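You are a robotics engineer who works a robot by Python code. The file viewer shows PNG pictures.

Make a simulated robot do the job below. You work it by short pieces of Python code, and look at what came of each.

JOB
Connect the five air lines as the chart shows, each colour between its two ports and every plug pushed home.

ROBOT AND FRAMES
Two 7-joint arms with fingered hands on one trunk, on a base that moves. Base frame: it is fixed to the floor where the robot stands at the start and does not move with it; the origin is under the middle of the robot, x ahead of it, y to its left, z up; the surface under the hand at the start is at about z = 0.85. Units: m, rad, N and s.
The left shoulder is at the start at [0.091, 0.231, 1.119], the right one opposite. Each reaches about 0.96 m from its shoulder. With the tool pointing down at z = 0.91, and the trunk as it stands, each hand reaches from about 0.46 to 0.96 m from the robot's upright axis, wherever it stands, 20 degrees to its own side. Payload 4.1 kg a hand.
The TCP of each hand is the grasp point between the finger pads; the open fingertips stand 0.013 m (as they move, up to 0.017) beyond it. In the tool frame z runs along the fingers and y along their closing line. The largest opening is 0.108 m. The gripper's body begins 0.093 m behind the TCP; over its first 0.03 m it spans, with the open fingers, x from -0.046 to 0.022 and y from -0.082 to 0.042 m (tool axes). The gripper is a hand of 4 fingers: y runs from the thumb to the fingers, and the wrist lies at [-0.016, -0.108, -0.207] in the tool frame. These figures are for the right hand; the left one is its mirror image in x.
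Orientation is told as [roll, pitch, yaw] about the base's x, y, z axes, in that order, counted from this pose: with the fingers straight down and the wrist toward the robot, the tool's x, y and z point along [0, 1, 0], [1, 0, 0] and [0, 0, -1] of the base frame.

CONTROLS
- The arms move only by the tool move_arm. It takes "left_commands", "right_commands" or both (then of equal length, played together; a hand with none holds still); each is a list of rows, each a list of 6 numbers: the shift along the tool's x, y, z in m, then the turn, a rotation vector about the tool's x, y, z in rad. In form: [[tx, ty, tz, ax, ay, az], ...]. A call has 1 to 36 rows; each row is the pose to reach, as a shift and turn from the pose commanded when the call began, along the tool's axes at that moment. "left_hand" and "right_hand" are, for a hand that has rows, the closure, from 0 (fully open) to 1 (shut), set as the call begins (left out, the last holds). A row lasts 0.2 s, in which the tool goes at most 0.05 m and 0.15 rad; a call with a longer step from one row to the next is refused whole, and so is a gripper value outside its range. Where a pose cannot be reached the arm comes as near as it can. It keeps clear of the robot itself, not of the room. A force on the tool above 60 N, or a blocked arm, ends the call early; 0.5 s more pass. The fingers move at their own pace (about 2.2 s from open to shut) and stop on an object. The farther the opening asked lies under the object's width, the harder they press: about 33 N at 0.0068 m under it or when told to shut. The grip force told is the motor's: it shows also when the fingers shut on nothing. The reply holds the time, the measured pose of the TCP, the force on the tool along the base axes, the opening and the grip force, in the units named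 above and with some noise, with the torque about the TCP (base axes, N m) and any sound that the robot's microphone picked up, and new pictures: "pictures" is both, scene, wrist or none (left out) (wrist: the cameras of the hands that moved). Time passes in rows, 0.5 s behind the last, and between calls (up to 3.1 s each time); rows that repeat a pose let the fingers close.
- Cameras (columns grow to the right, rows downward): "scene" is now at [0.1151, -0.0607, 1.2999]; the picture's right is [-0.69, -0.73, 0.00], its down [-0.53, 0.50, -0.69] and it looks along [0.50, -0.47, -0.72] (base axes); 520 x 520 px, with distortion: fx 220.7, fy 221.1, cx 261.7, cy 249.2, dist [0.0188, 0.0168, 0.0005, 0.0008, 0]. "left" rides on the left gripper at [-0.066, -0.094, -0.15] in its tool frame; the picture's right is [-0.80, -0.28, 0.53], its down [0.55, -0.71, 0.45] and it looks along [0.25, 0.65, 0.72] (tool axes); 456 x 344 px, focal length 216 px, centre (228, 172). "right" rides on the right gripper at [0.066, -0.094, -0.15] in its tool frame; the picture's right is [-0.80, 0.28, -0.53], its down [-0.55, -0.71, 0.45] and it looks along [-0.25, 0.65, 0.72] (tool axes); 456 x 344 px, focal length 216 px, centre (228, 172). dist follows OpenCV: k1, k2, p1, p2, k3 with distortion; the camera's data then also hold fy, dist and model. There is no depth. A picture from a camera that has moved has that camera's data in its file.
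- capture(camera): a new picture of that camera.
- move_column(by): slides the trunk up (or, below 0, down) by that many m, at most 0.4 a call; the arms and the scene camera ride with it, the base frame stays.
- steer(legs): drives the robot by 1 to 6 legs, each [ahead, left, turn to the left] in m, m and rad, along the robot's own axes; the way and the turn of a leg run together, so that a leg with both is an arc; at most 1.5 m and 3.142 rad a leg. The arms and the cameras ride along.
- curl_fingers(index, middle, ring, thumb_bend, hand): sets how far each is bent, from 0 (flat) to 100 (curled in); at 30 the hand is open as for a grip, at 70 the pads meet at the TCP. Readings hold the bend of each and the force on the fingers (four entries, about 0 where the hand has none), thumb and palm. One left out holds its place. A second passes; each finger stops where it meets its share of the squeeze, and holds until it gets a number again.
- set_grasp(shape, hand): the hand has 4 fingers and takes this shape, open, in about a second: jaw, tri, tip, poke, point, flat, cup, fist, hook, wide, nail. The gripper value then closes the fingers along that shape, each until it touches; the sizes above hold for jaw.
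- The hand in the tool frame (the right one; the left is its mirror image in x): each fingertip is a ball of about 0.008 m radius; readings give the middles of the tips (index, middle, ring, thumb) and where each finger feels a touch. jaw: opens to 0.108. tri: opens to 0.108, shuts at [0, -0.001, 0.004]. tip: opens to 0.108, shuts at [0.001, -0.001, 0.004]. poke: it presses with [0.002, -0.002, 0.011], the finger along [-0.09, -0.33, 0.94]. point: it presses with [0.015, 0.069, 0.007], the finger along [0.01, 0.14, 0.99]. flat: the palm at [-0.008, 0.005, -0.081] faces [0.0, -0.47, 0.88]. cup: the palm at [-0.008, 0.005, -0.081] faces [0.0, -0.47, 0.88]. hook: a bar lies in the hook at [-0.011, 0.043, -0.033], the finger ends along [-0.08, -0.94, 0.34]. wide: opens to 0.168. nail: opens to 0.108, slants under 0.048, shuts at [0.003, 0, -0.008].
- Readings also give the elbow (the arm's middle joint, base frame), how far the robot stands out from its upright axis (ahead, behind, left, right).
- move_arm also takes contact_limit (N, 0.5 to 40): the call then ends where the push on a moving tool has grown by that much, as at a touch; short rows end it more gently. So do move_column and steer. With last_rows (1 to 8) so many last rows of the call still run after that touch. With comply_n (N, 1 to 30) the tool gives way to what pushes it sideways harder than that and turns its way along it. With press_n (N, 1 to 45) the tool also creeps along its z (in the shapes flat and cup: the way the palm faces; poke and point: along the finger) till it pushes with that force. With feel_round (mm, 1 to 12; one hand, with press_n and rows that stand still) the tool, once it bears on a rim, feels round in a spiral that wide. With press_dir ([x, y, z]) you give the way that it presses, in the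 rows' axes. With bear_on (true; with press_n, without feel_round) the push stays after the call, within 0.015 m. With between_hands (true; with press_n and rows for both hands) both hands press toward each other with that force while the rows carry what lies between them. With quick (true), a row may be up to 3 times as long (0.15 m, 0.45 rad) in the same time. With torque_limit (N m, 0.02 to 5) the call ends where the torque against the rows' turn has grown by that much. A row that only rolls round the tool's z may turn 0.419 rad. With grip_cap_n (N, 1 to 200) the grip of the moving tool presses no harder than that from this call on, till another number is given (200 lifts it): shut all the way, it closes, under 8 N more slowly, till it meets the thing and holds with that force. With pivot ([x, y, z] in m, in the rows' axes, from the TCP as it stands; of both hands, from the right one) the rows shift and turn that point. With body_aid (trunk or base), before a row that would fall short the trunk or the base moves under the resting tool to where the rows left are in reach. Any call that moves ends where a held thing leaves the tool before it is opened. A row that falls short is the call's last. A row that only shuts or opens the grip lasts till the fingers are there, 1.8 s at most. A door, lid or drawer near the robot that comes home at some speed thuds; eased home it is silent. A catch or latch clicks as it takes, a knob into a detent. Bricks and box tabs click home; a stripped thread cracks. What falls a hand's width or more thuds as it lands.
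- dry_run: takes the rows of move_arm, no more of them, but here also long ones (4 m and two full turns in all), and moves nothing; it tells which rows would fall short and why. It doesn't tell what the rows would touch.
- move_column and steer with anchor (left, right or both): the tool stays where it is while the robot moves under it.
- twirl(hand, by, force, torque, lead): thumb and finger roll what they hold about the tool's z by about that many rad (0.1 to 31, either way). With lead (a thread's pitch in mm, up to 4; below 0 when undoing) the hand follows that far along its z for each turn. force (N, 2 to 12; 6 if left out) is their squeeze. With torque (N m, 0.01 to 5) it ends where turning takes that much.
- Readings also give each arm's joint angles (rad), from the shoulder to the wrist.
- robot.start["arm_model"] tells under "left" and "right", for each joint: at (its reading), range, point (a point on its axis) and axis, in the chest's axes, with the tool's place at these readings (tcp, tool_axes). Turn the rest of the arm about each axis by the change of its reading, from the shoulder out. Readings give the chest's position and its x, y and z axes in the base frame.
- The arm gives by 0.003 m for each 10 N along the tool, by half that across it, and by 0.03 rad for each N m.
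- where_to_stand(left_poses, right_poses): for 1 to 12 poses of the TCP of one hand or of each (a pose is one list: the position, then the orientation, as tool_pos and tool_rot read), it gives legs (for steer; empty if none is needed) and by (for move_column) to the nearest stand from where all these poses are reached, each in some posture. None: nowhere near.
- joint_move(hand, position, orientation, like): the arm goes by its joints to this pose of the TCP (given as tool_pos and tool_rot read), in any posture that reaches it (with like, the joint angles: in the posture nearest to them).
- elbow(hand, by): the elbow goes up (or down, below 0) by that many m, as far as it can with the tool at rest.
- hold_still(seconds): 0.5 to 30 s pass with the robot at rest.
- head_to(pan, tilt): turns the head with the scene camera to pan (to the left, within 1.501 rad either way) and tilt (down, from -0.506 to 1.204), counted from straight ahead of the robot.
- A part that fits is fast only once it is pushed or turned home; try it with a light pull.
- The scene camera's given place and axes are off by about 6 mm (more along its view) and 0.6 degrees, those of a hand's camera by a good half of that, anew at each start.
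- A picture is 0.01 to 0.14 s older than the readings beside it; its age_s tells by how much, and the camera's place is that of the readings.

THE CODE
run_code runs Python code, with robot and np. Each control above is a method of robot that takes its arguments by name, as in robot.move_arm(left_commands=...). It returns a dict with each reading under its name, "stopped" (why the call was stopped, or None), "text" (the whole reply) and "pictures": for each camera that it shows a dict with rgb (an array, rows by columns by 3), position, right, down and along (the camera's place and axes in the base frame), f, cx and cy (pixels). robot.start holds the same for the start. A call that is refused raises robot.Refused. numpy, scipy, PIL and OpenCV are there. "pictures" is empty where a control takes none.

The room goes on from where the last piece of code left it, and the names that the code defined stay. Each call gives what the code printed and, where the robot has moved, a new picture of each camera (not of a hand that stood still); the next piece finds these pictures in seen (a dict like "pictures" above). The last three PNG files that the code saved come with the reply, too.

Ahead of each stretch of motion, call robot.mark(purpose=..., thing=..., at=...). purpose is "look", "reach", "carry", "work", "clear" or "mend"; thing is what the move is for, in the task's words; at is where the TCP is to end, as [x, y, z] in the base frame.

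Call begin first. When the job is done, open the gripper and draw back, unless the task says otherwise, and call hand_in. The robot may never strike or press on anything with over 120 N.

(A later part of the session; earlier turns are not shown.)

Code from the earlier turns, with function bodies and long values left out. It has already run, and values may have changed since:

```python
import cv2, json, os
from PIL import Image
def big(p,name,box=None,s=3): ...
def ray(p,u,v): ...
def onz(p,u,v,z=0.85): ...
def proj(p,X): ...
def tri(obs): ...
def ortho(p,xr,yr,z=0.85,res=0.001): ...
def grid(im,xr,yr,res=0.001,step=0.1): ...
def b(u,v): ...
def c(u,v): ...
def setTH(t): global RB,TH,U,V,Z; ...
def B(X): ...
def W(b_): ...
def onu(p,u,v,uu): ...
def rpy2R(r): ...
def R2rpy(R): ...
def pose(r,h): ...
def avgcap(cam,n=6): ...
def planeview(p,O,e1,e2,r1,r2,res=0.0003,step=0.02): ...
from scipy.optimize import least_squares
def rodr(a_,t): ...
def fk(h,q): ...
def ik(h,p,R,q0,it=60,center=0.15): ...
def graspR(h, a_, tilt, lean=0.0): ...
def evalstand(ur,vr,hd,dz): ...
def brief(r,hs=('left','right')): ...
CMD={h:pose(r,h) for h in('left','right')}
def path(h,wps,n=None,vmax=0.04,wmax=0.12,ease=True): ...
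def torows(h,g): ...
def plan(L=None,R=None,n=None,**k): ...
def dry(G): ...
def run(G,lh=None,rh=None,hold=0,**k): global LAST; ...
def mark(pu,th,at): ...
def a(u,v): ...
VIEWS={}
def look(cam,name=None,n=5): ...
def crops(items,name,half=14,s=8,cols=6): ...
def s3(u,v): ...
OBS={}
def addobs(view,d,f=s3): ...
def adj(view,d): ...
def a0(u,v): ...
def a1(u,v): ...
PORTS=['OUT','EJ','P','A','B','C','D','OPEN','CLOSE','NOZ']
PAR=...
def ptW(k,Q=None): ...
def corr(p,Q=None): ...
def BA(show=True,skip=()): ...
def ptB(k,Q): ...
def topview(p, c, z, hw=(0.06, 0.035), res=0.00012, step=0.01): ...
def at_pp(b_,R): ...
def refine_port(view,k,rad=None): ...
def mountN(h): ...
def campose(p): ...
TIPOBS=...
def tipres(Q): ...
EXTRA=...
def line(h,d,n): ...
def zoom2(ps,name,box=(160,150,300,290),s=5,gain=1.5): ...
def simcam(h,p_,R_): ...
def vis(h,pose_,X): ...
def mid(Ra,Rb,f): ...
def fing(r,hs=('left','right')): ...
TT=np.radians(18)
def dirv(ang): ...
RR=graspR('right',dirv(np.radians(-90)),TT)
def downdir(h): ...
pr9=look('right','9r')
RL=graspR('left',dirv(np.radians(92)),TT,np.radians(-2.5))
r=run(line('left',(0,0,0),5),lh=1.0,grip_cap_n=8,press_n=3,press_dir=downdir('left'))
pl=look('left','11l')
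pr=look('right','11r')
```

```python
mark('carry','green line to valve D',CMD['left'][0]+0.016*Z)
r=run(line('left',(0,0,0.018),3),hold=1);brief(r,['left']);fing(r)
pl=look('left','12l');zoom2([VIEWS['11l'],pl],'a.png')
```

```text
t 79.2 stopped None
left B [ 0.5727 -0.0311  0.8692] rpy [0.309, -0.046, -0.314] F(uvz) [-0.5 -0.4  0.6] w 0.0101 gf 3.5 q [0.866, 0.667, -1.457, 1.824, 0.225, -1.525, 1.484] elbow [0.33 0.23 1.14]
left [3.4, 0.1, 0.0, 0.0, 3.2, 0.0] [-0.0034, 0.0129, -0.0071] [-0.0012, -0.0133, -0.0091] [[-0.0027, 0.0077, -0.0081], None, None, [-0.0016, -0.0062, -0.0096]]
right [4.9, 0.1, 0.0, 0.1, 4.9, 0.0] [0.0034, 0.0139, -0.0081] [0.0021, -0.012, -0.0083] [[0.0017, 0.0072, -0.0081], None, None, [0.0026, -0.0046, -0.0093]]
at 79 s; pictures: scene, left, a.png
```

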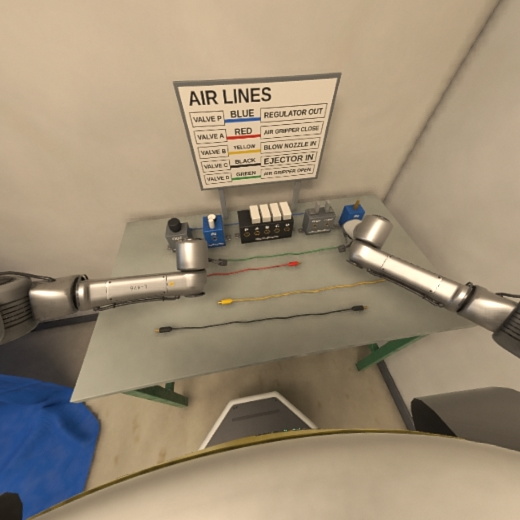

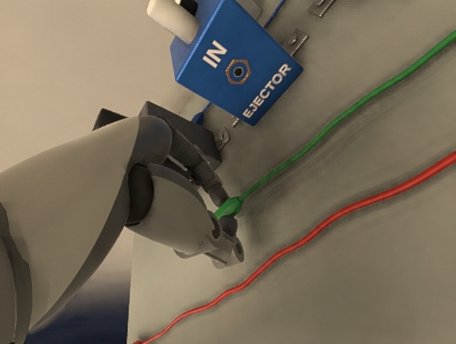

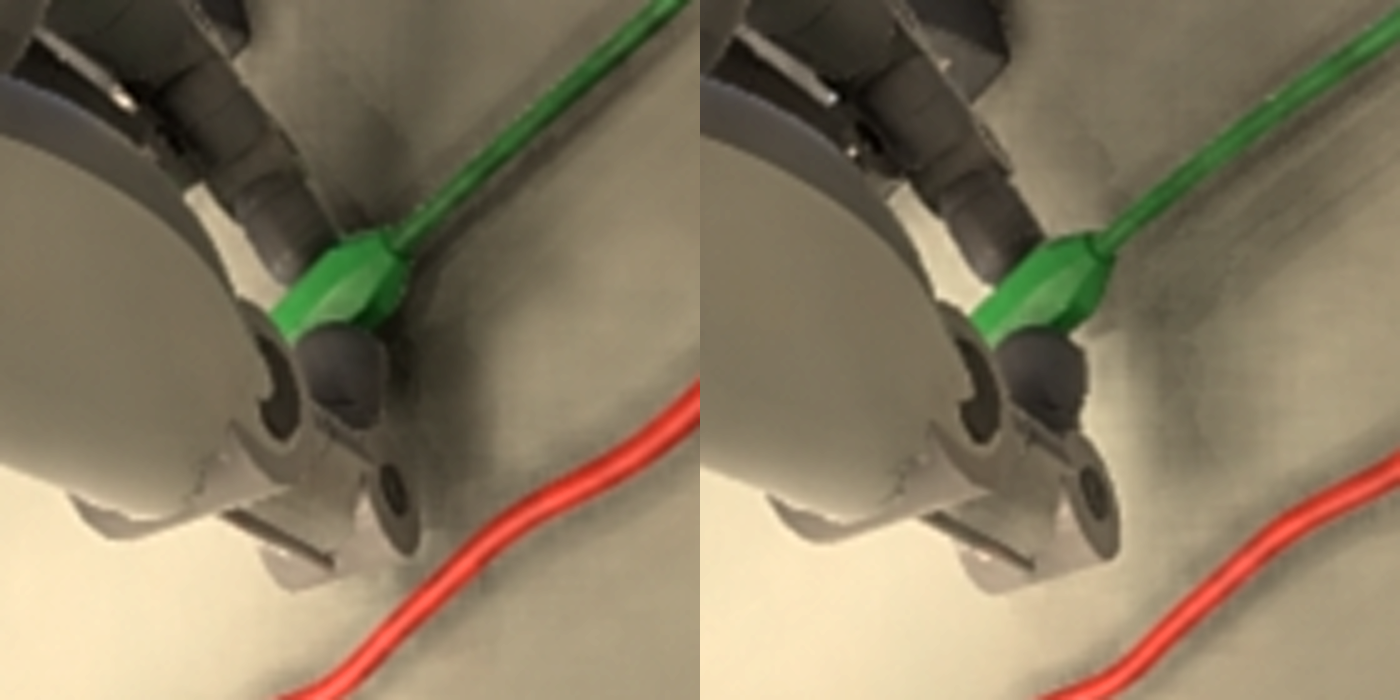

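```python
PP=np.array([0,0,-0.0085])
RLi=graspR('left',U,TT);RRi=graspR('right',U,TT)
G=plan(L=[at_pp((0.572,-0.06,0.905),mid(RL,RLi,0.08)),at_pp((0.578,-0.18,0.96),mid(RL,RLi,0.55)),at_pp((0.61,-0.315,0.98),RLi)],
       R=[at_pp((0.565,-0.60,0.895),mid(RR,RRi,0.1)),at_pp((0.57,-0.55,0.912),mid(RR,RRi,0.6)),at_pp((0.606,-0.500,0.905),RRi)],vmax=0.025,wmax=0.085)
mark('carry','green line to air gripper OPEN',G['right'][-1][0])
r=run(G,lh=1.0,rh=1.0,grip_cap_n=20);brief(r);fing(r)
pl=look('left','13l');pr=look('right','13r');R13=r
big(pl,'a.png');big(pr,'b.png')
```

```text
t 84.5 stopped None
left B [ 0.6118 -0.3162  0.9693] rpy [0.314, 0.004, -1.92] F(uvz) [-0.   0.1  0.3] w 0.0093 gf 9.3 q [1.491, 0.44, -1.784, 1.576, 1.058, -0.403, 0.147] elbow [0.43 0.08 1.32]
right B [ 0.6104 -0.5007  0.8942] rpy [-0.314, -0.007, 1.225] F(uvz) [ 0.8 -0.1  0.4] w 0.0091 gf 9.2 q [0.808, 1.087, -1.065, 1.571, 1.841, -0.756, -1.358] elbow [ 0.25 -0.72  1.23]
left [7.6, 0.1, 0.0, 0.2, 7.6, 0.0] [-0.0021, 0.0128, -0.0065] [-0.0023, -0.012, -0.0086] [[-0.0023, 0.008, -0.0073], None, None, [-0.001, -0.0063, -0.0067]]
right [8.1, 0.0, 0.1, 0.1, 8.0, 0.0] [0.0022, 0.0133, -0.0075] [0.0021, -0.012, -0.0083] [[0.0027, 0.008, -0.0083], None, None, [0.0017, -0.0062, -0.0082]]
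at 85 s; pictures: scene, right, left, a.png, b.png
```

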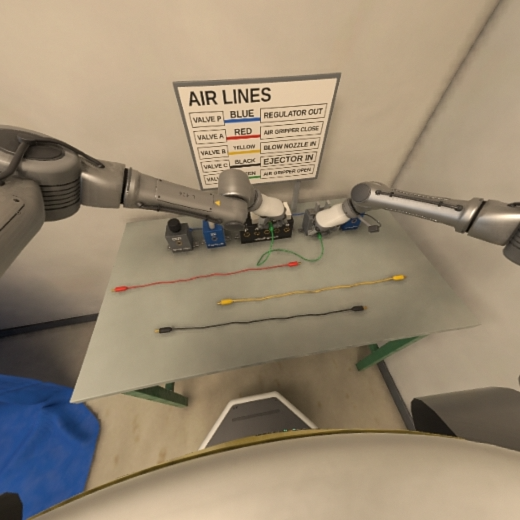

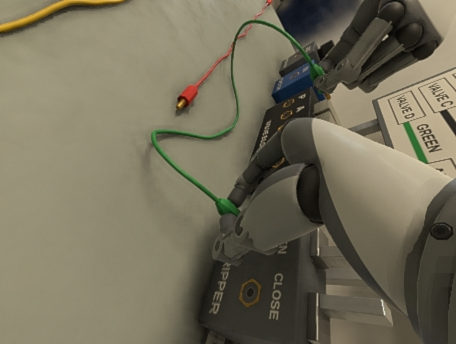

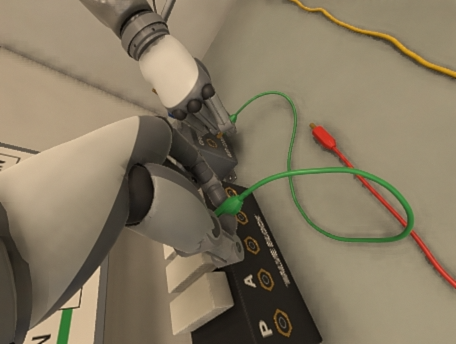

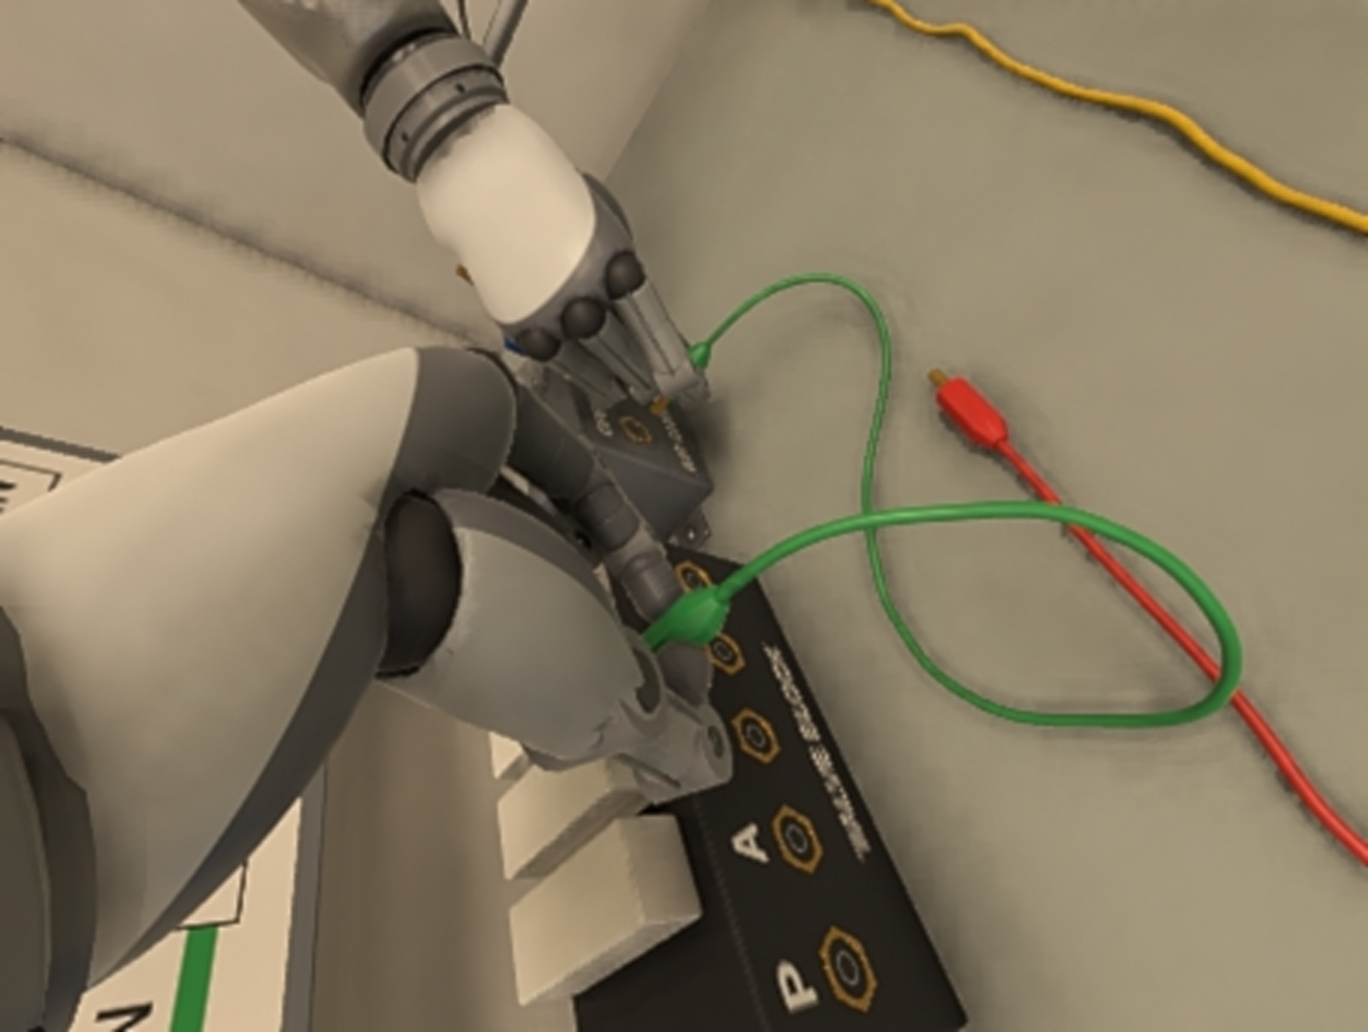

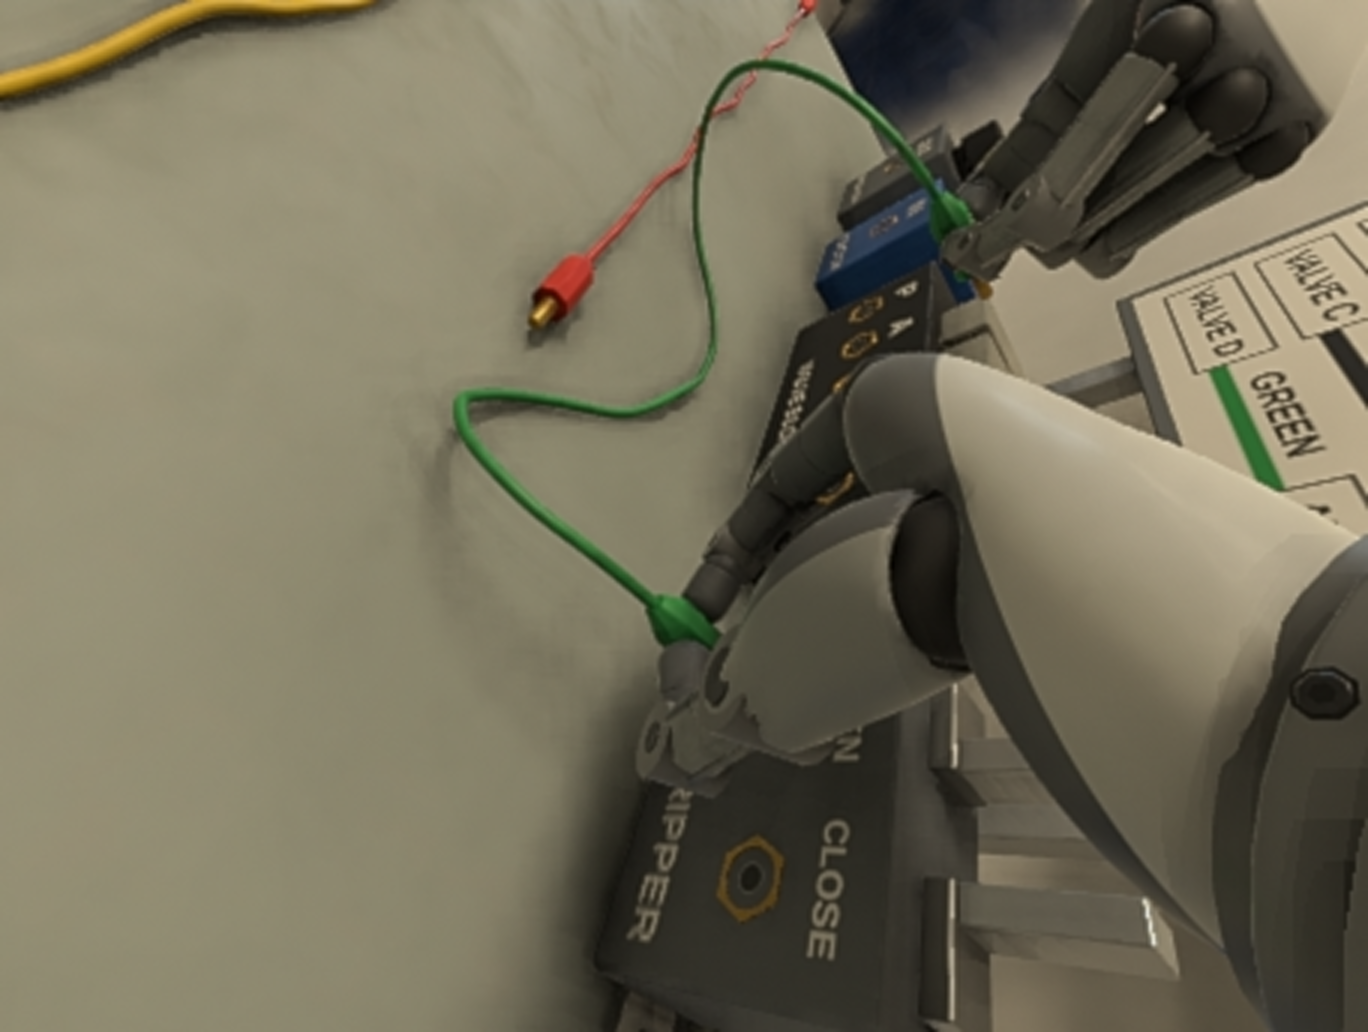

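```python
def corr(p,Q=None):
    Q=Q or PAR;c_=p['cam'];e=np.array([Q[f'{c_}{i}'] for i in range(7)])
    M=np.stack([p['right'],p['down'],p['along']],1)
    uu,_,vv=np.linalg.svd(M);M=uu@vv
    M2=M@rodr(e[3:6]/max(np.linalg.norm(e[3:6]),1e-12),np.linalg.norm(e[3:6]))
    q=dict(p);q['position']=p['position']+M@e[:3];q['right'],q['down'],q['along']=M2.T;q['f']=p['f']*(1+e[6])
    n=p.get('name')
    if n and f'j{n}_0' in Q: q['position']=q['position']+np.array([Q[f'j{n}_{i}'] for i in range(3)])
    if 'fy' in p:q['fy']=p['fy']*(1+e[6])
    return q
def jit(n):
    p=VIEWS[n];return np.array([PAR.get(f'j{n}_{i}',0) for i in range(3)])
def BA(show=True,skip=(),only=None):
    for n,p in VIEWS.items(): p['name']=n
    for (v,k) in OBS:
        if v[-1]!='s':
            for i in range(3):PAR.setdefault(f'j{v}_{i}',0.)
        if ptB(k,PAR) is None and k+'_u' not in PAR:
            o=[(VIEWS[v2],*uv) for (v2,k2),uv in OBS.items() if k2==k]
            X=B(tri(o)[0]) if len(o)>1 else B(onz(*o[0],0.858))
            PAR[k+'_u'],PAR[k+'_v'],PAR[k+'_z']=X
    keys=list(PAR);x0=np.array([PAR[k] for k in keys]);jk=[k for k in keys if k[0]=='j']
    OB={}
    for (v,k),uv in OBS.items():
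        if v not in skip: OB.setdefault(v,[]).append((k,uv))
    SG={v:np.array([[(0.3 if k in PORTS else 0.8)*(1.5 if v[-1]=='s' else 1)] for k,_ in o]) for v,o in OB.items()}
    names=set(k for v,k in OBS)
    def f(x):
        Q=dict(zip(keys,x));PW={k:ptW(k,Q) for k in names};res=[]
        for v,o in OB.items():
            res+=list(((proj(corr(VIEWS[v],Q),[PW[k] for k,_ in o])-np.array([uv for _,uv in o]))/SG[v]).ravel())
        for c_,st,sr in(('left',.0025,.004),('right',.0025,.004),('scene',.006,.008)):
            res+=[Q[f'{c_}{i}']/st for i in range(3)]+[Q[f'{c_}{i}']/sr for i in range(3,6)]+[Q[c_+'6']/0.002]
        res+=[Q[k]/0.0006 for k in jk]
        for fn in EXTRA: res+=list(np.ravel(fn(Q)))
        return np.r_[res,(x-x0)/0.1]
    s=least_squares(f,x0,loss='soft_l1',f_scale=1.5,x_scale=0.001,max_nfev=15)
    PAR.update(zip(keys,s.x));sd=np.sqrt(np.diag(np.linalg.inv(s.jac.T@s.jac)))
    if show:
        print(' '.join(f'{k}={PAR[k]*1000:.1f}±{e*1000:.1f}' for k,e in zip(keys,sd) if k in PORTS+['dth','uf','zt','zp','pitch'] or k[:4] in('left','righ') or k[-2:] in('du','dz')))
        for v in OB:
            if only and v not in only: continue
            C=corr(VIEWS[v]);E={k:proj(C,ptW(k))[0]-uv for k,uv in OB[v]}
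            print(v,'rms %.2f'%np.sqrt(np.mean(np.square(list(E.values())))),'jit',(B(jit(v))*1000).round(1),{k:e.round(1).tolist() for k,e in E.items() if np.abs(e).max()>(0.5 if k in PORTS else 1.2)})
def tipres(Q):
    o=[]
    for v,x,uv in TIPOBS:
        p=dict(VIEWS[v]);p['name']=None
        p_,R_=campose(p);o.append((proj(corr(p,Q),p_+R_@x)[0]-uv)/1.2)
    return o
EXTRA[2]=tipres
EXTRA[1]=lambda Q:[(Q['zt']-0.851)/0.0012]
addobs('13l',dict(P=(847,969),A=(797,839),B=(756,736),C=(724,651),D=(692,579),OPEN=(636,430),grBL=(714,489),vBL=(967,1022),rRtip=(935,374)))
addobs('13r',dict(CLOSE=(750,878),P=(867,306),A=(858,343),EJ=(884,223),rRtip=(538,323),grBR=(595,965)))
PL=dict(Rrear_r=('13r',s3(654,602)),Rrear_l=('13l',s3(708,344)),Rtip_l=('13l',s3(657,409)),Lrear_l=('13l',s3(722,593)),Lrear_r=('13r',s3(939,195)),Ltip_r=('13r',s3(986,295)))
crops([(f'{v} {k}',VIEWS[v],*uv) for (v,k),uv in OBS.items() if v[:2]=='13']+[(k,VIEWS[v],*uv) for k,(v,uv) in PL.items()],'a.png')
```

```text
at 85 s; pictures: a.png
```

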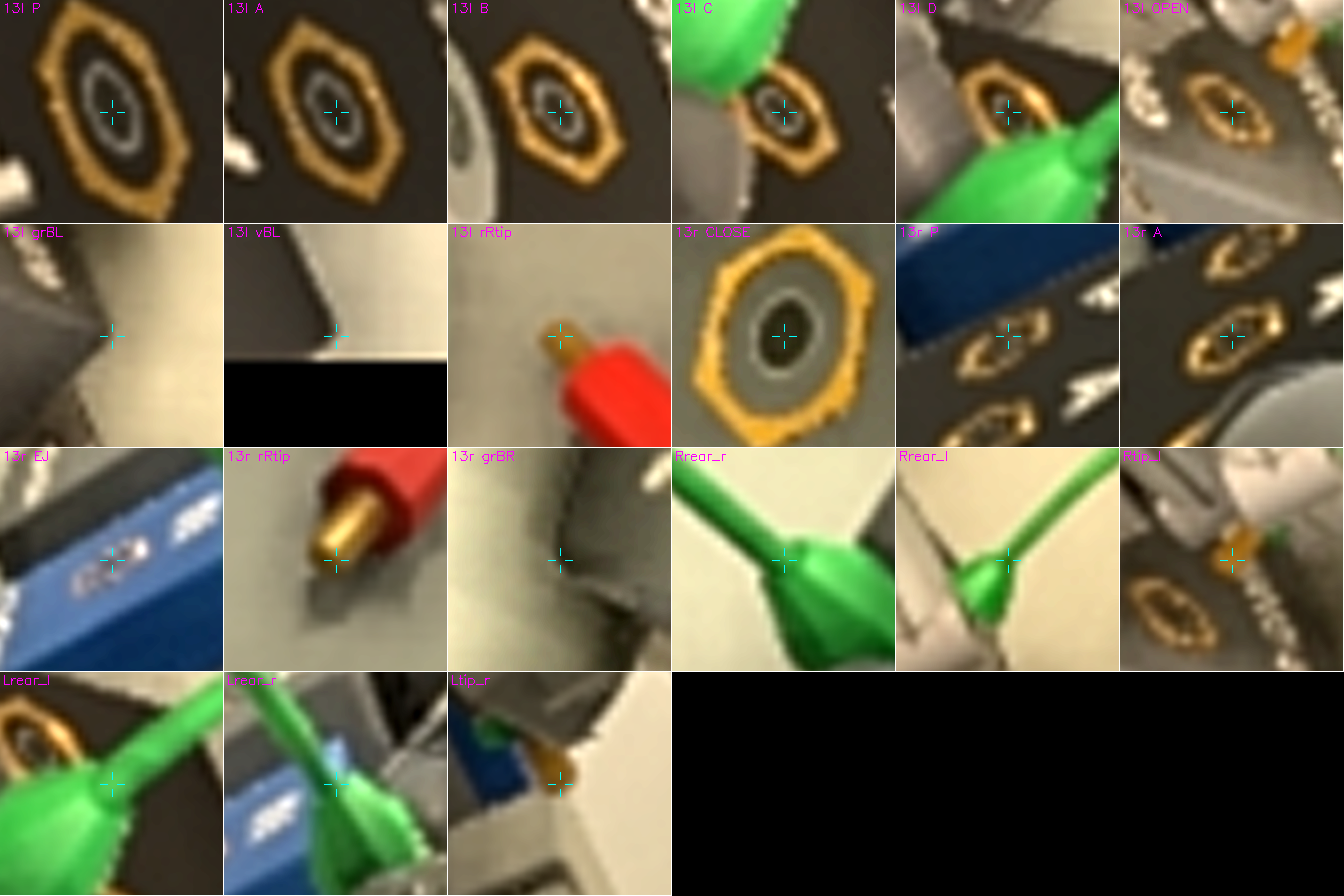

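```python
adj('13l',dict(P=(-.1,0),A=(-.1,-.1),B=(-.1,0),C=(-.2,0),OPEN=(-.2,-.2),grBL=(-.5,-.3),vBL=(0,1.2)))
adj('13r',dict(CLOSE=(-.1,-.4),P=(-.4,.9),A=(.2,.4),EJ=(-.3,.5),rRtip=(-.8,-.8),grBR=(-.2,.8)))
BA(only=('13l','13r','2l','3l','3r','5r'))
LP,LB,LT,HW=0.014,0.0265,0.0095,0.0066
LTOT=LP+LB+LT
def toolpose(n):
    p_,R_=campose(VIEWS[n]);return p_+jit(n),R_
def plugwire(tip,a_,up=Z):
    e1=np.cross(up,a_);e1/=np.linalg.norm(e1);e2=np.cross(a_,e1)
    an=np.arange(8)*np.pi/4+np.pi/8;ring=np.outer(np.cos(an),e1)+np.outer(np.sin(an),e2)
    Rr=HW/np.cos(np.pi/8)
    return [tip+ring*0.0024,tip-a_*LP+ring*0.0024,tip-a_*LP+ring*Rr,tip-a_*(LP+LB)+ring*Rr,tip-a_*LTOT+ring*0.003]
def overlay(n,plugs,cen,half=36,s=9,gain=1.5,ports=()):
    C=corr(VIEWS[n]);u,v=proj(C,cen)[0]
    M=np.array([[1/s,0,u-half+0.5/s],[0,1/s,v-half+0.5/s]])
    im=cv2.warpAffine(C['rgb'],M,(2*half*s,2*half*s),flags=cv2.INTER_CUBIC|cv2.WARP_INVERSE_MAP);im=np.clip(im*gain,0,255).astype(np.uint8)
    tf=lambda X:np.round(((proj(C,X)-[u-half,v-half])*s-0.5)*16).astype(np.int32)
    for tip,a_ in plugs:
        w=plugwire(tip,a_)
        for parts in((w[0],w[1]),(w[2],w[3],w[4])):
            cv2.polylines(im,[cv2.convexHull(tf(np.vstack(parts)))],True,(255,0,255),1,cv2.LINE_AA,4)
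        cv2.polylines(im,[tf(w[4])],True,(255,0,255),1,cv2.LINE_AA,4)
    for k in ports:
        an=np.linspace(0,2*np.pi,24)
        for rr in(0.0028,0.0095):cv2.polylines(im,[tf(ptW(k)+rr*(np.outer(np.cos(an),V)+np.outer(np.sin(an),Z)))],True,(0,255,255),1,cv2.LINE_AA,4)
    cv2.putText(im,n,(3,14),0,0.5,(255,0,0),1)
    return im
def save(ims,name,cols=2):
    while len(ims)%cols: ims.append(np.zeros_like(ims[0]))
    Image.fromarray(np.vstack([np.hstack(ims[i:i+cols]) for i in range(0,len(ims),cols)])).save(name)
def fitplug(h,own,r,obs,tilt,prior=True):
    # obs: (view, distance behind the tip, uv, sigma); result in the tool frame of view own
    p_,R_=toolpose(own);ft=np.array(r[h+'_fingertips']);m=(ft[0]+ft[3])/2
    s_=-1 if h=='right' else 1
    a0=np.array([s_*np.cos(tilt),0,np.sin(tilt)]);d0=np.array([-s_*np.sin(tilt),0,np.cos(tilt)]);y0=np.array([0,1.,0])
    def mk(x):
        a_=a0+x[3]*y0+x[4]*d0;a_/=np.linalg.norm(a_);c_=m+x[1]*y0+x[2]*d0
        return c_+x[0]*a_,a_
    def f(x):
        t,a_=mk(x);res=[x[1]/0.0007,(x[2]-0.0025)/0.0015,(x[0]-0.031)/0.004,x[3]/0.06,x[4]/0.12]
        for v,dd,uv,sg in obs: res+=list((proj(corr(VIEWS[v]),p_+R_@(t-dd*a_))[0]-uv)/sg)
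        return res
    s=least_squares(f,[0.031,0,0.0025,0,0],x_scale=[.001,.001,.001,.03,.03]);t,a_=mk(s.x)
    print(h,'ahead,y,down(mm)',(s.x[:3]*1000).round(1),'yaw,pitchdown(deg)',np.degrees(s.x[3:]).round(1),'res',np.round(s.fun,1),'tipB',B(p_+R_@t),'aB',B(R_@a_).round(3))
    return t,a_
HOLD={}
HOLD['right']=fitplug('right','13r',R13,[('13r',LTOT,np.add(s3(654,602),(.2,.3)),.8),('13l',LTOT,np.add(s3(708,344),(-.4,.2)),.8),('13l',0.0005,np.add(s3(657,409),(-.4,.6)),.6)],TT)
HOLD['left']=fitplug('left','13l',R13,[('13l',LTOT,np.add(s3(722,593),(-.3,.6)),.8),('13r',LTOT,np.add(s3(939,195),(-.6,.3)),.8),('13r',0.0005,np.add(s3(986,295),(0,0)),.6)],TT)
def plugW(h,n):
    p_,R_=toolpose(n);return p_+R_@HOLD[h][0],R_@HOLD[h][1]
pR_,pL_=plugW('right','13r'),plugW('left','13l')
save([overlay('13r',[pR_],pR_[0]-0.03*pR_[1]),overlay('13l',[pR_],pR_[0]-0.02*pR_[1],ports=['OPEN']),overlay('13l',[pL_],pL_[0]-0.03*pL_[1]),overlay('13r',[pL_],pL_[0]-0.02*pL_[1])],'a.png')
print(B(ptW('OPEN')),B(toolpose('13r')[0]),B(CMD['right'][0]),B(toolpose('13l')[0]),B(CMD['left'][0]))
```

```text
dth=3.5±2.0 uf=652.2±0.6 zt=852.1±0.8 zp=901.2±0.7 OUT=8.4±0.8 EJ=-116.8±0.6 P=-236.2±0.5 pitch=38.3±0.1 OPEN=-499.7±0.5 CLOSE=-547.6±0.5 NOZ=-658.8±0.9 left0=1.6±0.7 left1=-1.3±0.9 left2=-1.9±0.8 left3=-6.5±3.1 left4=-0.0±1.8 left5=5.4±1.6 left6=-0.1±1.9 right0=0.2±0.7 right1=-1.0±0.7 right2=-5.8±0.8 right3=1.9±1.8 right4=-9.1±1.6 right5=-1.7±1.5 right6=-0.4±1.8 rgdu=0.0±0.5 rgdz=0.1±0.4 ejdu=-0.1±0.5 ejdz=0.3±0.4 grdu=0.1±0.5 grdz=-0.0±0.3 nzdu=-0.2±0.6 nzdz=-0.3±0.5 vdu=0.2±0.4 vdz=-0.1±0.4
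2l rms 0.41 jit [0.8 0.1 1. ] {}
3l rms 0.35 jit [ 0.3 -0.4 -0.3] {}
3r rms 0.31 jit [ 0.   0.2 -0.7] {}
5r rms 0.20 jit [ 0.1 -0.4  0.2] {}
13l rms 0.49 jit [-0.1  0.1 -0.3] {'D': [0.8, 0.4]}
13r rms 0.50 jit [ 0.  -0.  -0.3] {'grBR': [-0.7, -1.4]}
right ahead,y,down(mm) [33.7 -0.8  3. ] yaw,pitchdown(deg) [-1.3  2. ] res [-1.2  0.3  0.7 -0.4  0.3 -0.4 -1.2 -0.3 -0.3 -0.7  1.4] tipB [ 0.64   -0.5012  0.8966] aB [ 0.999 -0.02  -0.035]
left ahead,y,down(mm) [31.8 -0.5  1.9] yaw,pitchdown(deg) [-1.1 -0.9] res [-0.8 -0.4  0.2 -0.3 -0.1 -0.1 -0.6 -0.6 -0.3  0.3  0.8] tipB [ 0.6386 -0.3155  0.9732] aB [1.    0.017 0.015]
[ 0.653  -0.4997  0.9011] [ 0.6109 -0.5004  0.894 ] [ 0.6086 -0.5     0.8969] [ 0.6112 -0.3162  0.9682] [ 0.6126 -0.315   0.9719]
at 85 s; pictures: a.png
```

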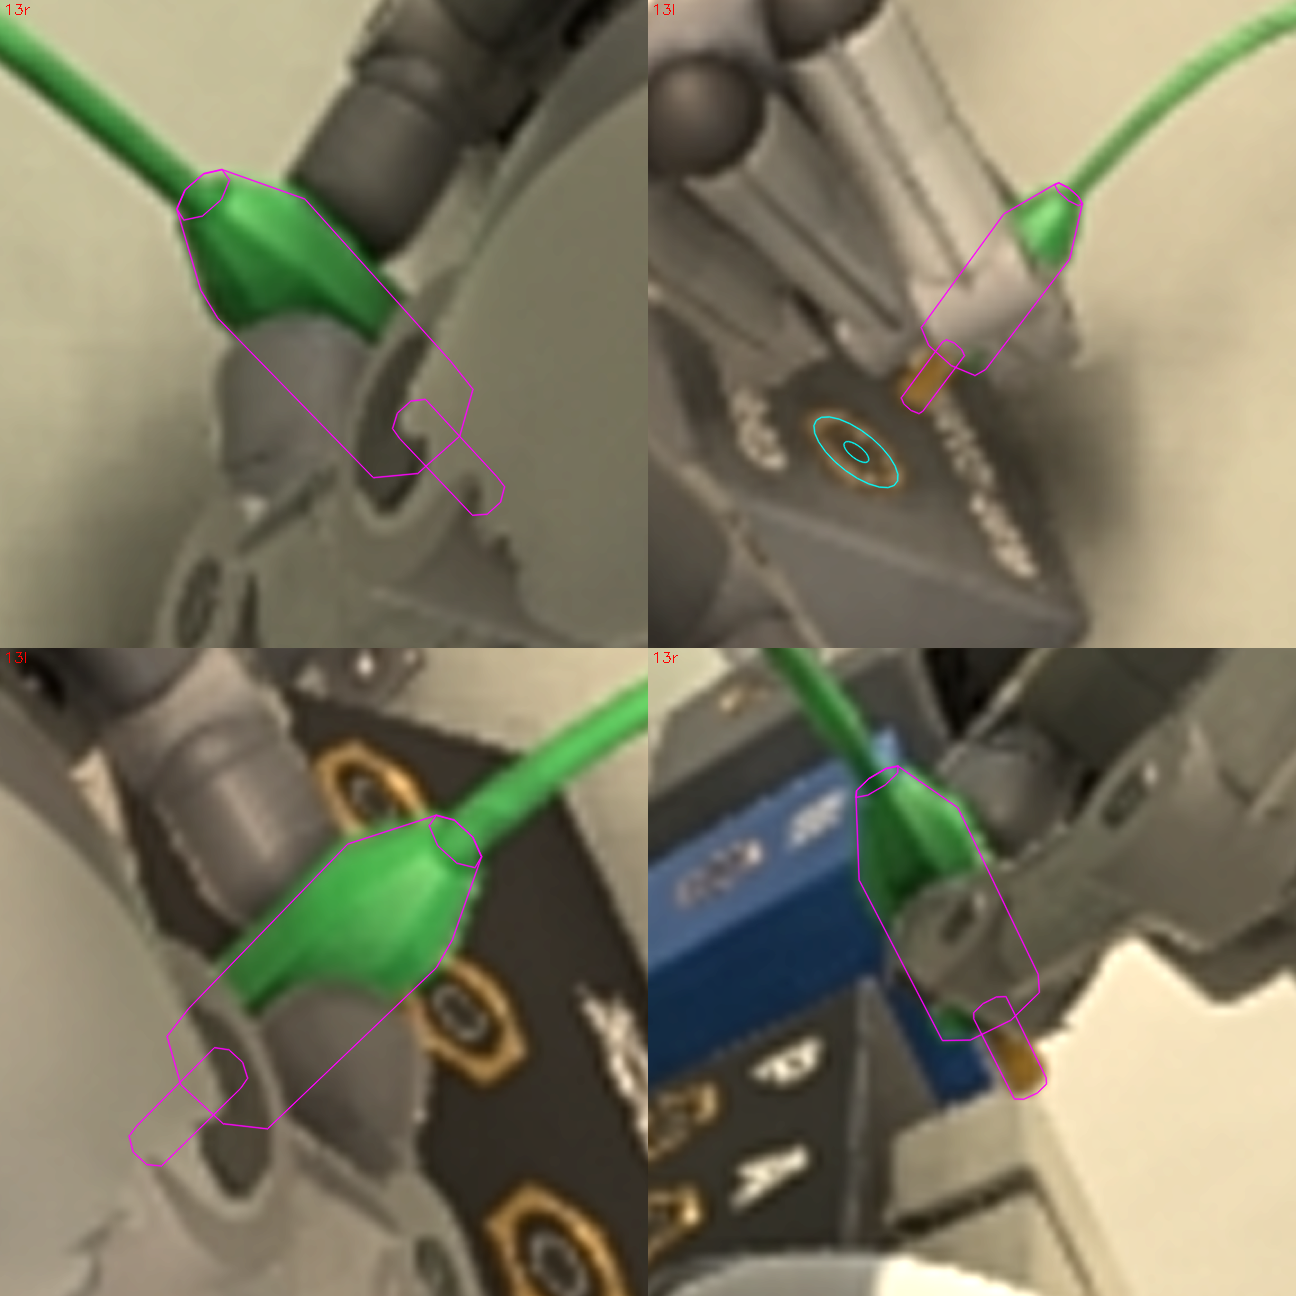

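```python
HW=0.007
def sync(h,n): CMD[h]=toolpose(n)
UB=U+PAR['dth']*V*0.5;UB/=np.linalg.norm(UB)
def plugpose(h,tip,a_=None,Rref=None):
    # tool pose that puts the held pin tip at tip, with the plug along a_, turning least from Rref
    a_=UB if a_ is None else a_
    Rref=CMD[h][1] if Rref is None else Rref
    t,al=HOLD[h];c_=Rref@al;ax=np.cross(c_,a_);n=np.linalg.norm(ax)
    R_=rodr(ax/n,np.arctan2(n,c_@a_))@Rref if n>1e-9 else Rref
    return tip-R_@t,R_
sync('right','13r');sync('left','13l')
HOLD['right']=fitplug('right','13r',R13,[('13r',LTOT,np.add(s3(654,602),(.2,.3)),.8),('13l',LTOT,np.add(s3(708,344),(-.4,.2)),.8),('13l',0.0005,np.add(s3(657,409),(-.6,.3)),.35)],TT)
g=plugpose('right',ptW('OPEN')-0.004*UB)
mark('carry','green plug to air gripper OPEN',g[0])
r=run(plan(R=[g],n=3));brief(r,['right']);fing(r,['right'])
pl=look('left','14l');pr=look('right','14r');R14=r
for n in('14l','14r'):VIEWS[n]['name']=n
pR_=plugW('right','14r');print(B(pR_[0]-ptW('OPEN'))*1000,B(pR_[1]),B(g[0]),B(toolpose('14r')[0]))
save([overlay('14l',[pR_],pR_[0]-0.01*pR_[1],half=26,s=12,ports=['OPEN']),overlay('14l',[],pR_[0]-0.01*pR_[1],half=26,s=12),overlay('14r',[pR_],pR_[0]-0.03*pR_[1],half=26,s=12),overlay('14r',[],ptW('CLOSE'),half=26,s=12,ports=['CLOSE'])],'a.png')
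```

```text
right ahead,y,down(mm) [33.3 -1.2  3. ] yaw,pitchdown(deg) [-3.3  2.4] res [-1.8  0.3  0.6 -1.   0.3 -0.5 -1.7 -0.1 -0.5 -0.6  1.3] tipB [ 0.6397 -0.5028  0.8964] aB [ 0.998 -0.054 -0.043]
t 86.4 stopped None
right B [ 0.6203 -0.4998  0.8985] rpy [-0.356, 0.0, 1.277] F(uvz) [-0.1  0.8  1. ] w 0.0091 gf 8.6 q [0.81, 1.072, -1.04, 1.548, 1.855, -0.778, -1.442] elbow [ 0.26 -0.71  1.22]
right [8.2, 0.0, 0.0, 0.1, 8.1, 0.0] [0.0022, 0.0133, -0.0075] [0.0021, -0.012, -0.0083] [[0.0025, 0.0074, -0.0082], None, None, [0.0023, -0.0064, -0.0082]]
[-4.5252 -0.1449  2.5306] [ 1.      0.0002 -0.0001] [ 0.6203 -0.4989  0.8975] [ 0.6198 -0.499   0.9   ]
at 86 s; pictures: scene, right, a.png
```

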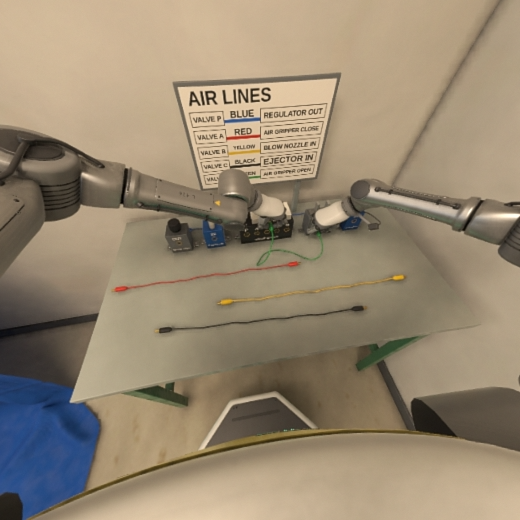

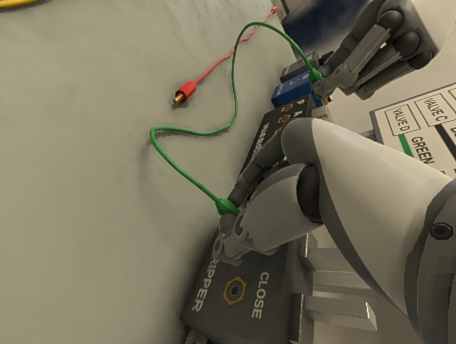

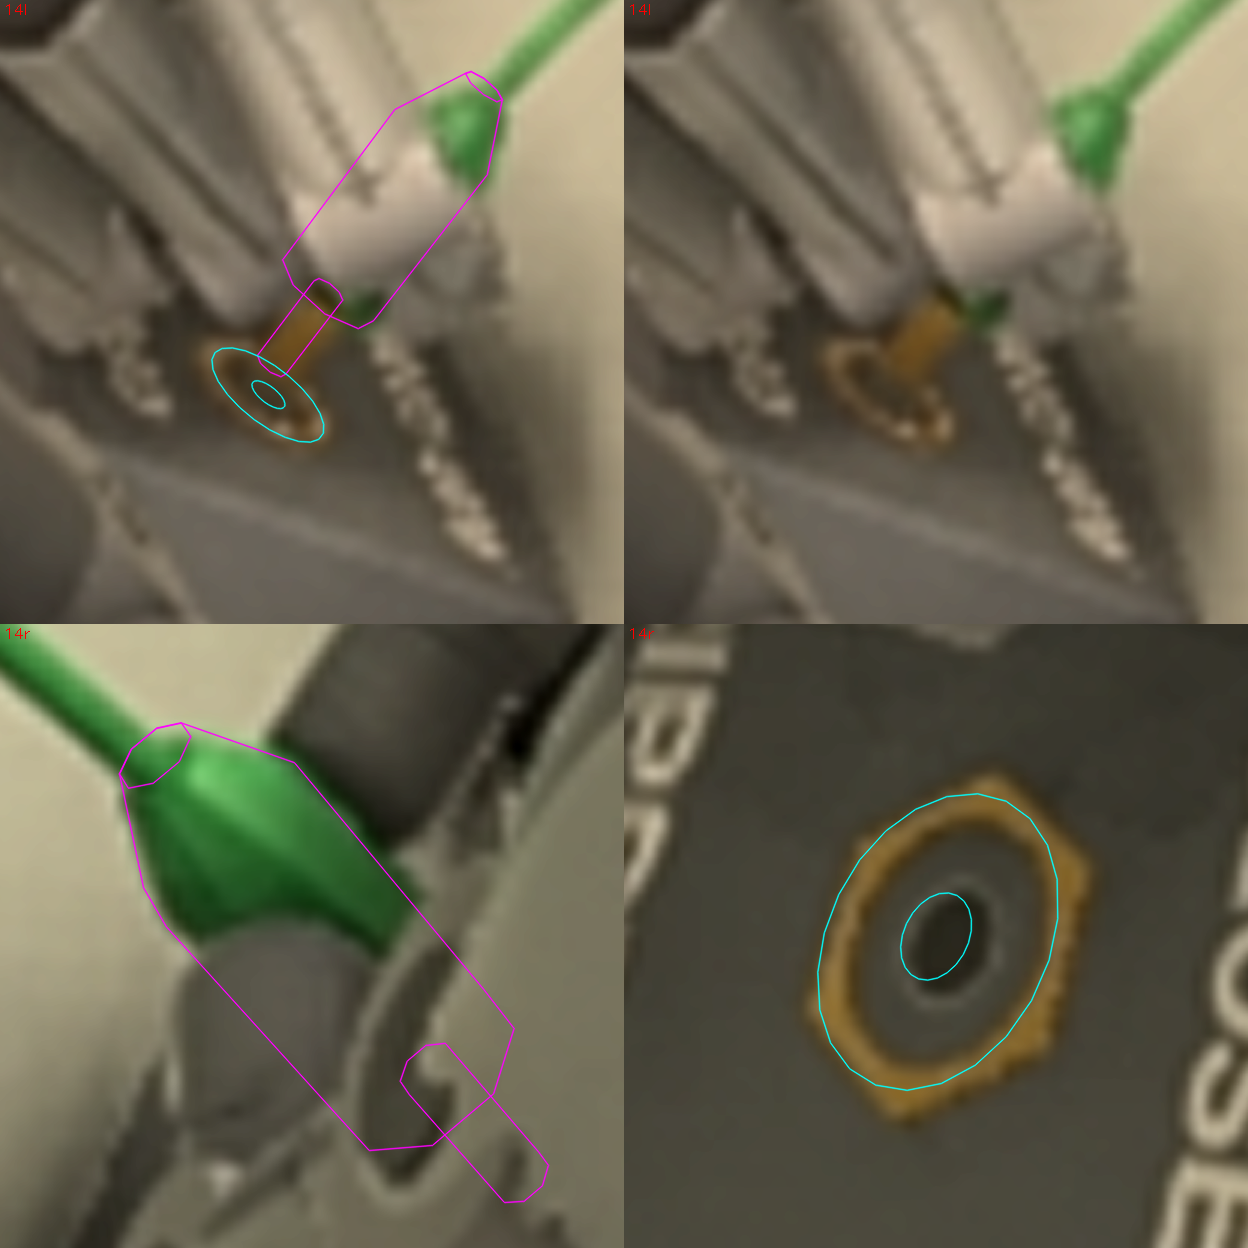

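```python
from scipy.ndimage import map_coordinates
def samp(im,uv):
    uv=np.asarray(uv,np.float32);sh=uv.shape[:-1];q=uv.reshape(-1,1,2)
    return cv2.remap(im.astype(np.float32),q[...,0].copy(),q[...,1].copy(),cv2.INTER_CUBIC).reshape(*sh,3)
def iscol(c_,col):
    r_,g_,b_=c_[...,0]+2,c_[...,1]+2,c_[...,2]+2
    if col=='green': return (g_>1.3*r_)&(g_>1.3*b_)
    if col=='red': return (r_>1.9*g_)
    if col=='yellow': return (r_>2.4*b_)&(g_>1.8*b_)
    if col=='blue': return (b_>1.35*r_)
    if col=='black': return (r_+g_+b_)<165
    if col=='pin': return (r_>1.75*b_)&(r_>1.15*g_)&(r_<1.9*g_)
DIM=dict(LP=0.014,LB=0.0265,LT=0.0095,R=0.0072,Rr=0.003,Rp=0.0025)
def silpts(C,tip,a_,S_,D=None):
    # S_: rows (part, t, side): points on the outline of a round plug
    D=D or DIM;out=[]
    w=C['position']-(tip-a_*0.025);e=w-(w@a_)*a_;dist=np.linalg.norm(e);e/=dist;n=np.cross(a_,e)
    for part,t,sd in S_:
        if part==0: s_,rad,k=t*D['LP'],D['Rp'],0.
        elif part==1: s_,rad,k=D['LP']+t*D['LB'],D['R'],0.
        elif part==2: s_,rad,k=D['LP']+D['LB']+t*D['LT'],D['R']+(D['Rr']-D['R'])*t,(D['R']-D['Rr'])/D['LT']
        if part<3:
            c_=tip-a_*s_;back=-(C['position']-c_)@a_
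            cs=np.clip((rad-k*back)/dist,-0.95,0.95)
            out.append(c_+rad*(cs*e+sd*np.sqrt(1-cs*cs)*n))
        elif part==3: out.append(tip+D['Rp']*(np.cos(t)*e+np.sin(t)*n)*sd)
        elif part==4: out.append(tip-a_*D['LP']+D['R']*(np.cos(t)*e+np.sin(t)*n)*sd)
    return proj(C,out)
def edges(C,tip,a_,col,mask=None,rng=2.0,parts=(0,1,2,3,4)):
    L=np.linalg.norm(np.diff(proj(C,[tip,tip-a_*0.01]),axis=0))
    S_=[]
    for part,ln in((0,DIM['LP']),(1,DIM['LB']),(2,DIM['LT'])):
        n=max(2,int(ln*100*L))
        S_+=[(part,t,sd) for t in (np.arange(n)+.5)/n for sd in(-1,1)]
    S_+=[(3,t,1) for t in(-.5,0,.5)]+[(4,t,1) for t in(-1.1,-.8,.8,1.1)]
    S_=[s for s in S_ if s[0] in parts]
    P=silpts(C,tip,a_,S_);P2=silpts(C,tip,a_,[(p,t+0.01,sd) for p,t,sd in S_])
    T=P2-P;T/=np.linalg.norm(T,axis=1)[:,None];N=np.stack([-T[:,1],T[:,0]],1)
    cen=proj(C,[tip-a_*(DIM['LP']/2 if p in(0,3) else DIM['LP']+DIM['LB']/2) for p,_,_ in S_])
    N*=np.sign(((P-cen)*N).sum(1))[:,None]
    x=np.arange(-4,4.01,0.1);pro=samp(C['rgb'],P[:,None]+N[:,None]*x[None,:,None]);out=[]
    for i,s_ in enumerate(S_):
        cl='pin' if s_[0] in(0,3) else col
        ok=iscol(pro[i],cl);best=None
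        for j in range(15,len(x)-16):
            if ok[j] and not ok[j+1] and abs(x[j])<=rng+0.5 and (best is None or abs(x[j])<abs(x[best])):best=j
        if best is None: continue
        ci,co=pro[i,best-14],pro[i,best+14]
        if not iscol(ci,cl) or iscol(co,cl) or np.linalg.norm(ci-co)<14: continue
        if cl=='pin' and iscol(co,col) and col!='black': continue
        t=(pro[i,best-14:best+15]-co)@(ci-co)/((ci-co)@(ci-co))
        xe=x[best-14]+np.clip(t,0,1).sum()*0.1-0.05
        q=P[i]+N[i]*xe
        if abs(xe)>rng or (mask is not None and mask(q,s_)): continue
        out.append((s_,q,N[i]))
    return out
def drawfit(n,tip,a_,E=(),cen=None,half=26,s=12,gain=1.5,ports=()):
    C=corr(VIEWS[n]);cen=tip-0.027*a_ if cen is None else cen
    im=overlay(n,[],cen,half,s,gain,ports);u,v=proj(C,cen)[0]
    tf=lambda q:np.round(((q-[u-half,v-half])*s-0.5)*16).astype(np.int32)
    for sd in(-1,1):
        cv2.polylines(im,[tf(silpts(C,tip,a_,[(0,0,sd),(0,1,sd)])),tf(silpts(C,tip,a_,[(1,0,sd),(1,1,sd),(2,0,sd),(2,1,sd)]))],False,(255,0,255),1,cv2.LINE_AA,4)
    cv2.polylines(im,[tf(silpts(C,tip,a_,[(k,t,1) for t in np.linspace(-1.57,1.57,12)])) for k in(3,4)],False,(255,0,255),1,cv2.LINE_AA,4)
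    for s_,q,N in E: cv2.circle(im,tuple(map(int,tf(q))),24,(255,255,255),-1,cv2.LINE_AA,4)
    return im
# calibrate dimensions on the plugs lying on the bench
for n in('6l','6r'):VIEWS[n]['name']=n
sets=[['6l',(0.572,-0.003),92],['6r',(0.563,-0.643),-90],['2l',(0.575,-0.013),90],['2r',(0.578,-0.653),-90],['3l',(0.575,-0.013),90]]
zc=PAR['zt']+0.0068
X=np.array([[s[1][0],s[1][1],np.radians(s[2])] for s in sets]);dk=list(DIM)
for it in range(4):
    ES=[edges(corr(VIEWS[s[0]]),W((x[0],x[1],zc)),dirv(x[2]),'green',rng=2.0 if it<2 else 1.0) for s,x in zip(sets,X)]
    def f(z):
        D=dict(zip(dk,z[:6]));res=[]
        for s,x,E in zip(sets,z[6:].reshape(-1,3),ES):
            P=silpts(corr(VIEWS[s[0]]),W((x[0],x[1],zc)),dirv(x[2]),[e[0] for e in E],D)
            res+=[(p-e[1])@e[2]/0.3 for p,e in zip(P,E)]
        return res+[(D[k]-DIM[k])/0.002 for k in dk]
    s_=least_squares(f,np.r_[[DIM[k] for k in dk],X.ravel()],loss='soft_l1',x_scale=0.001)
    DIM=dict(zip(dk,s_.x[:6]));X=s_.x[6:].reshape(-1,3)
print({k:round(v*1000,2) for k,v in DIM.items()},X,np.std(s_.fun))
save([drawfit(s[0],W((x[0],x[1],zc)),dirv(x[2]),E,s=8) for s,x,E in zip(sets,X,ES)],'a.png',3)
```

```text
{'LP': np.float64(13.21), 'LB': np.float64(25.16), 'LT': np.float64(10.07), 'R': np.float64(7.09), 'Rr': np.float64(1.95), 'Rp': np.float64(3.02)} [[ 0.5718 -0.0079  1.6158]
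 [ 0.5628 -0.639  -1.5816]
 [ 0.5759 -0.0168  1.5735]
 [ 0.5785 -0.6503 -1.5659]
 [ 0.5752 -0.0177  1.5758]] 0.7792070507139053
at 86 s; pictures: a.png
```

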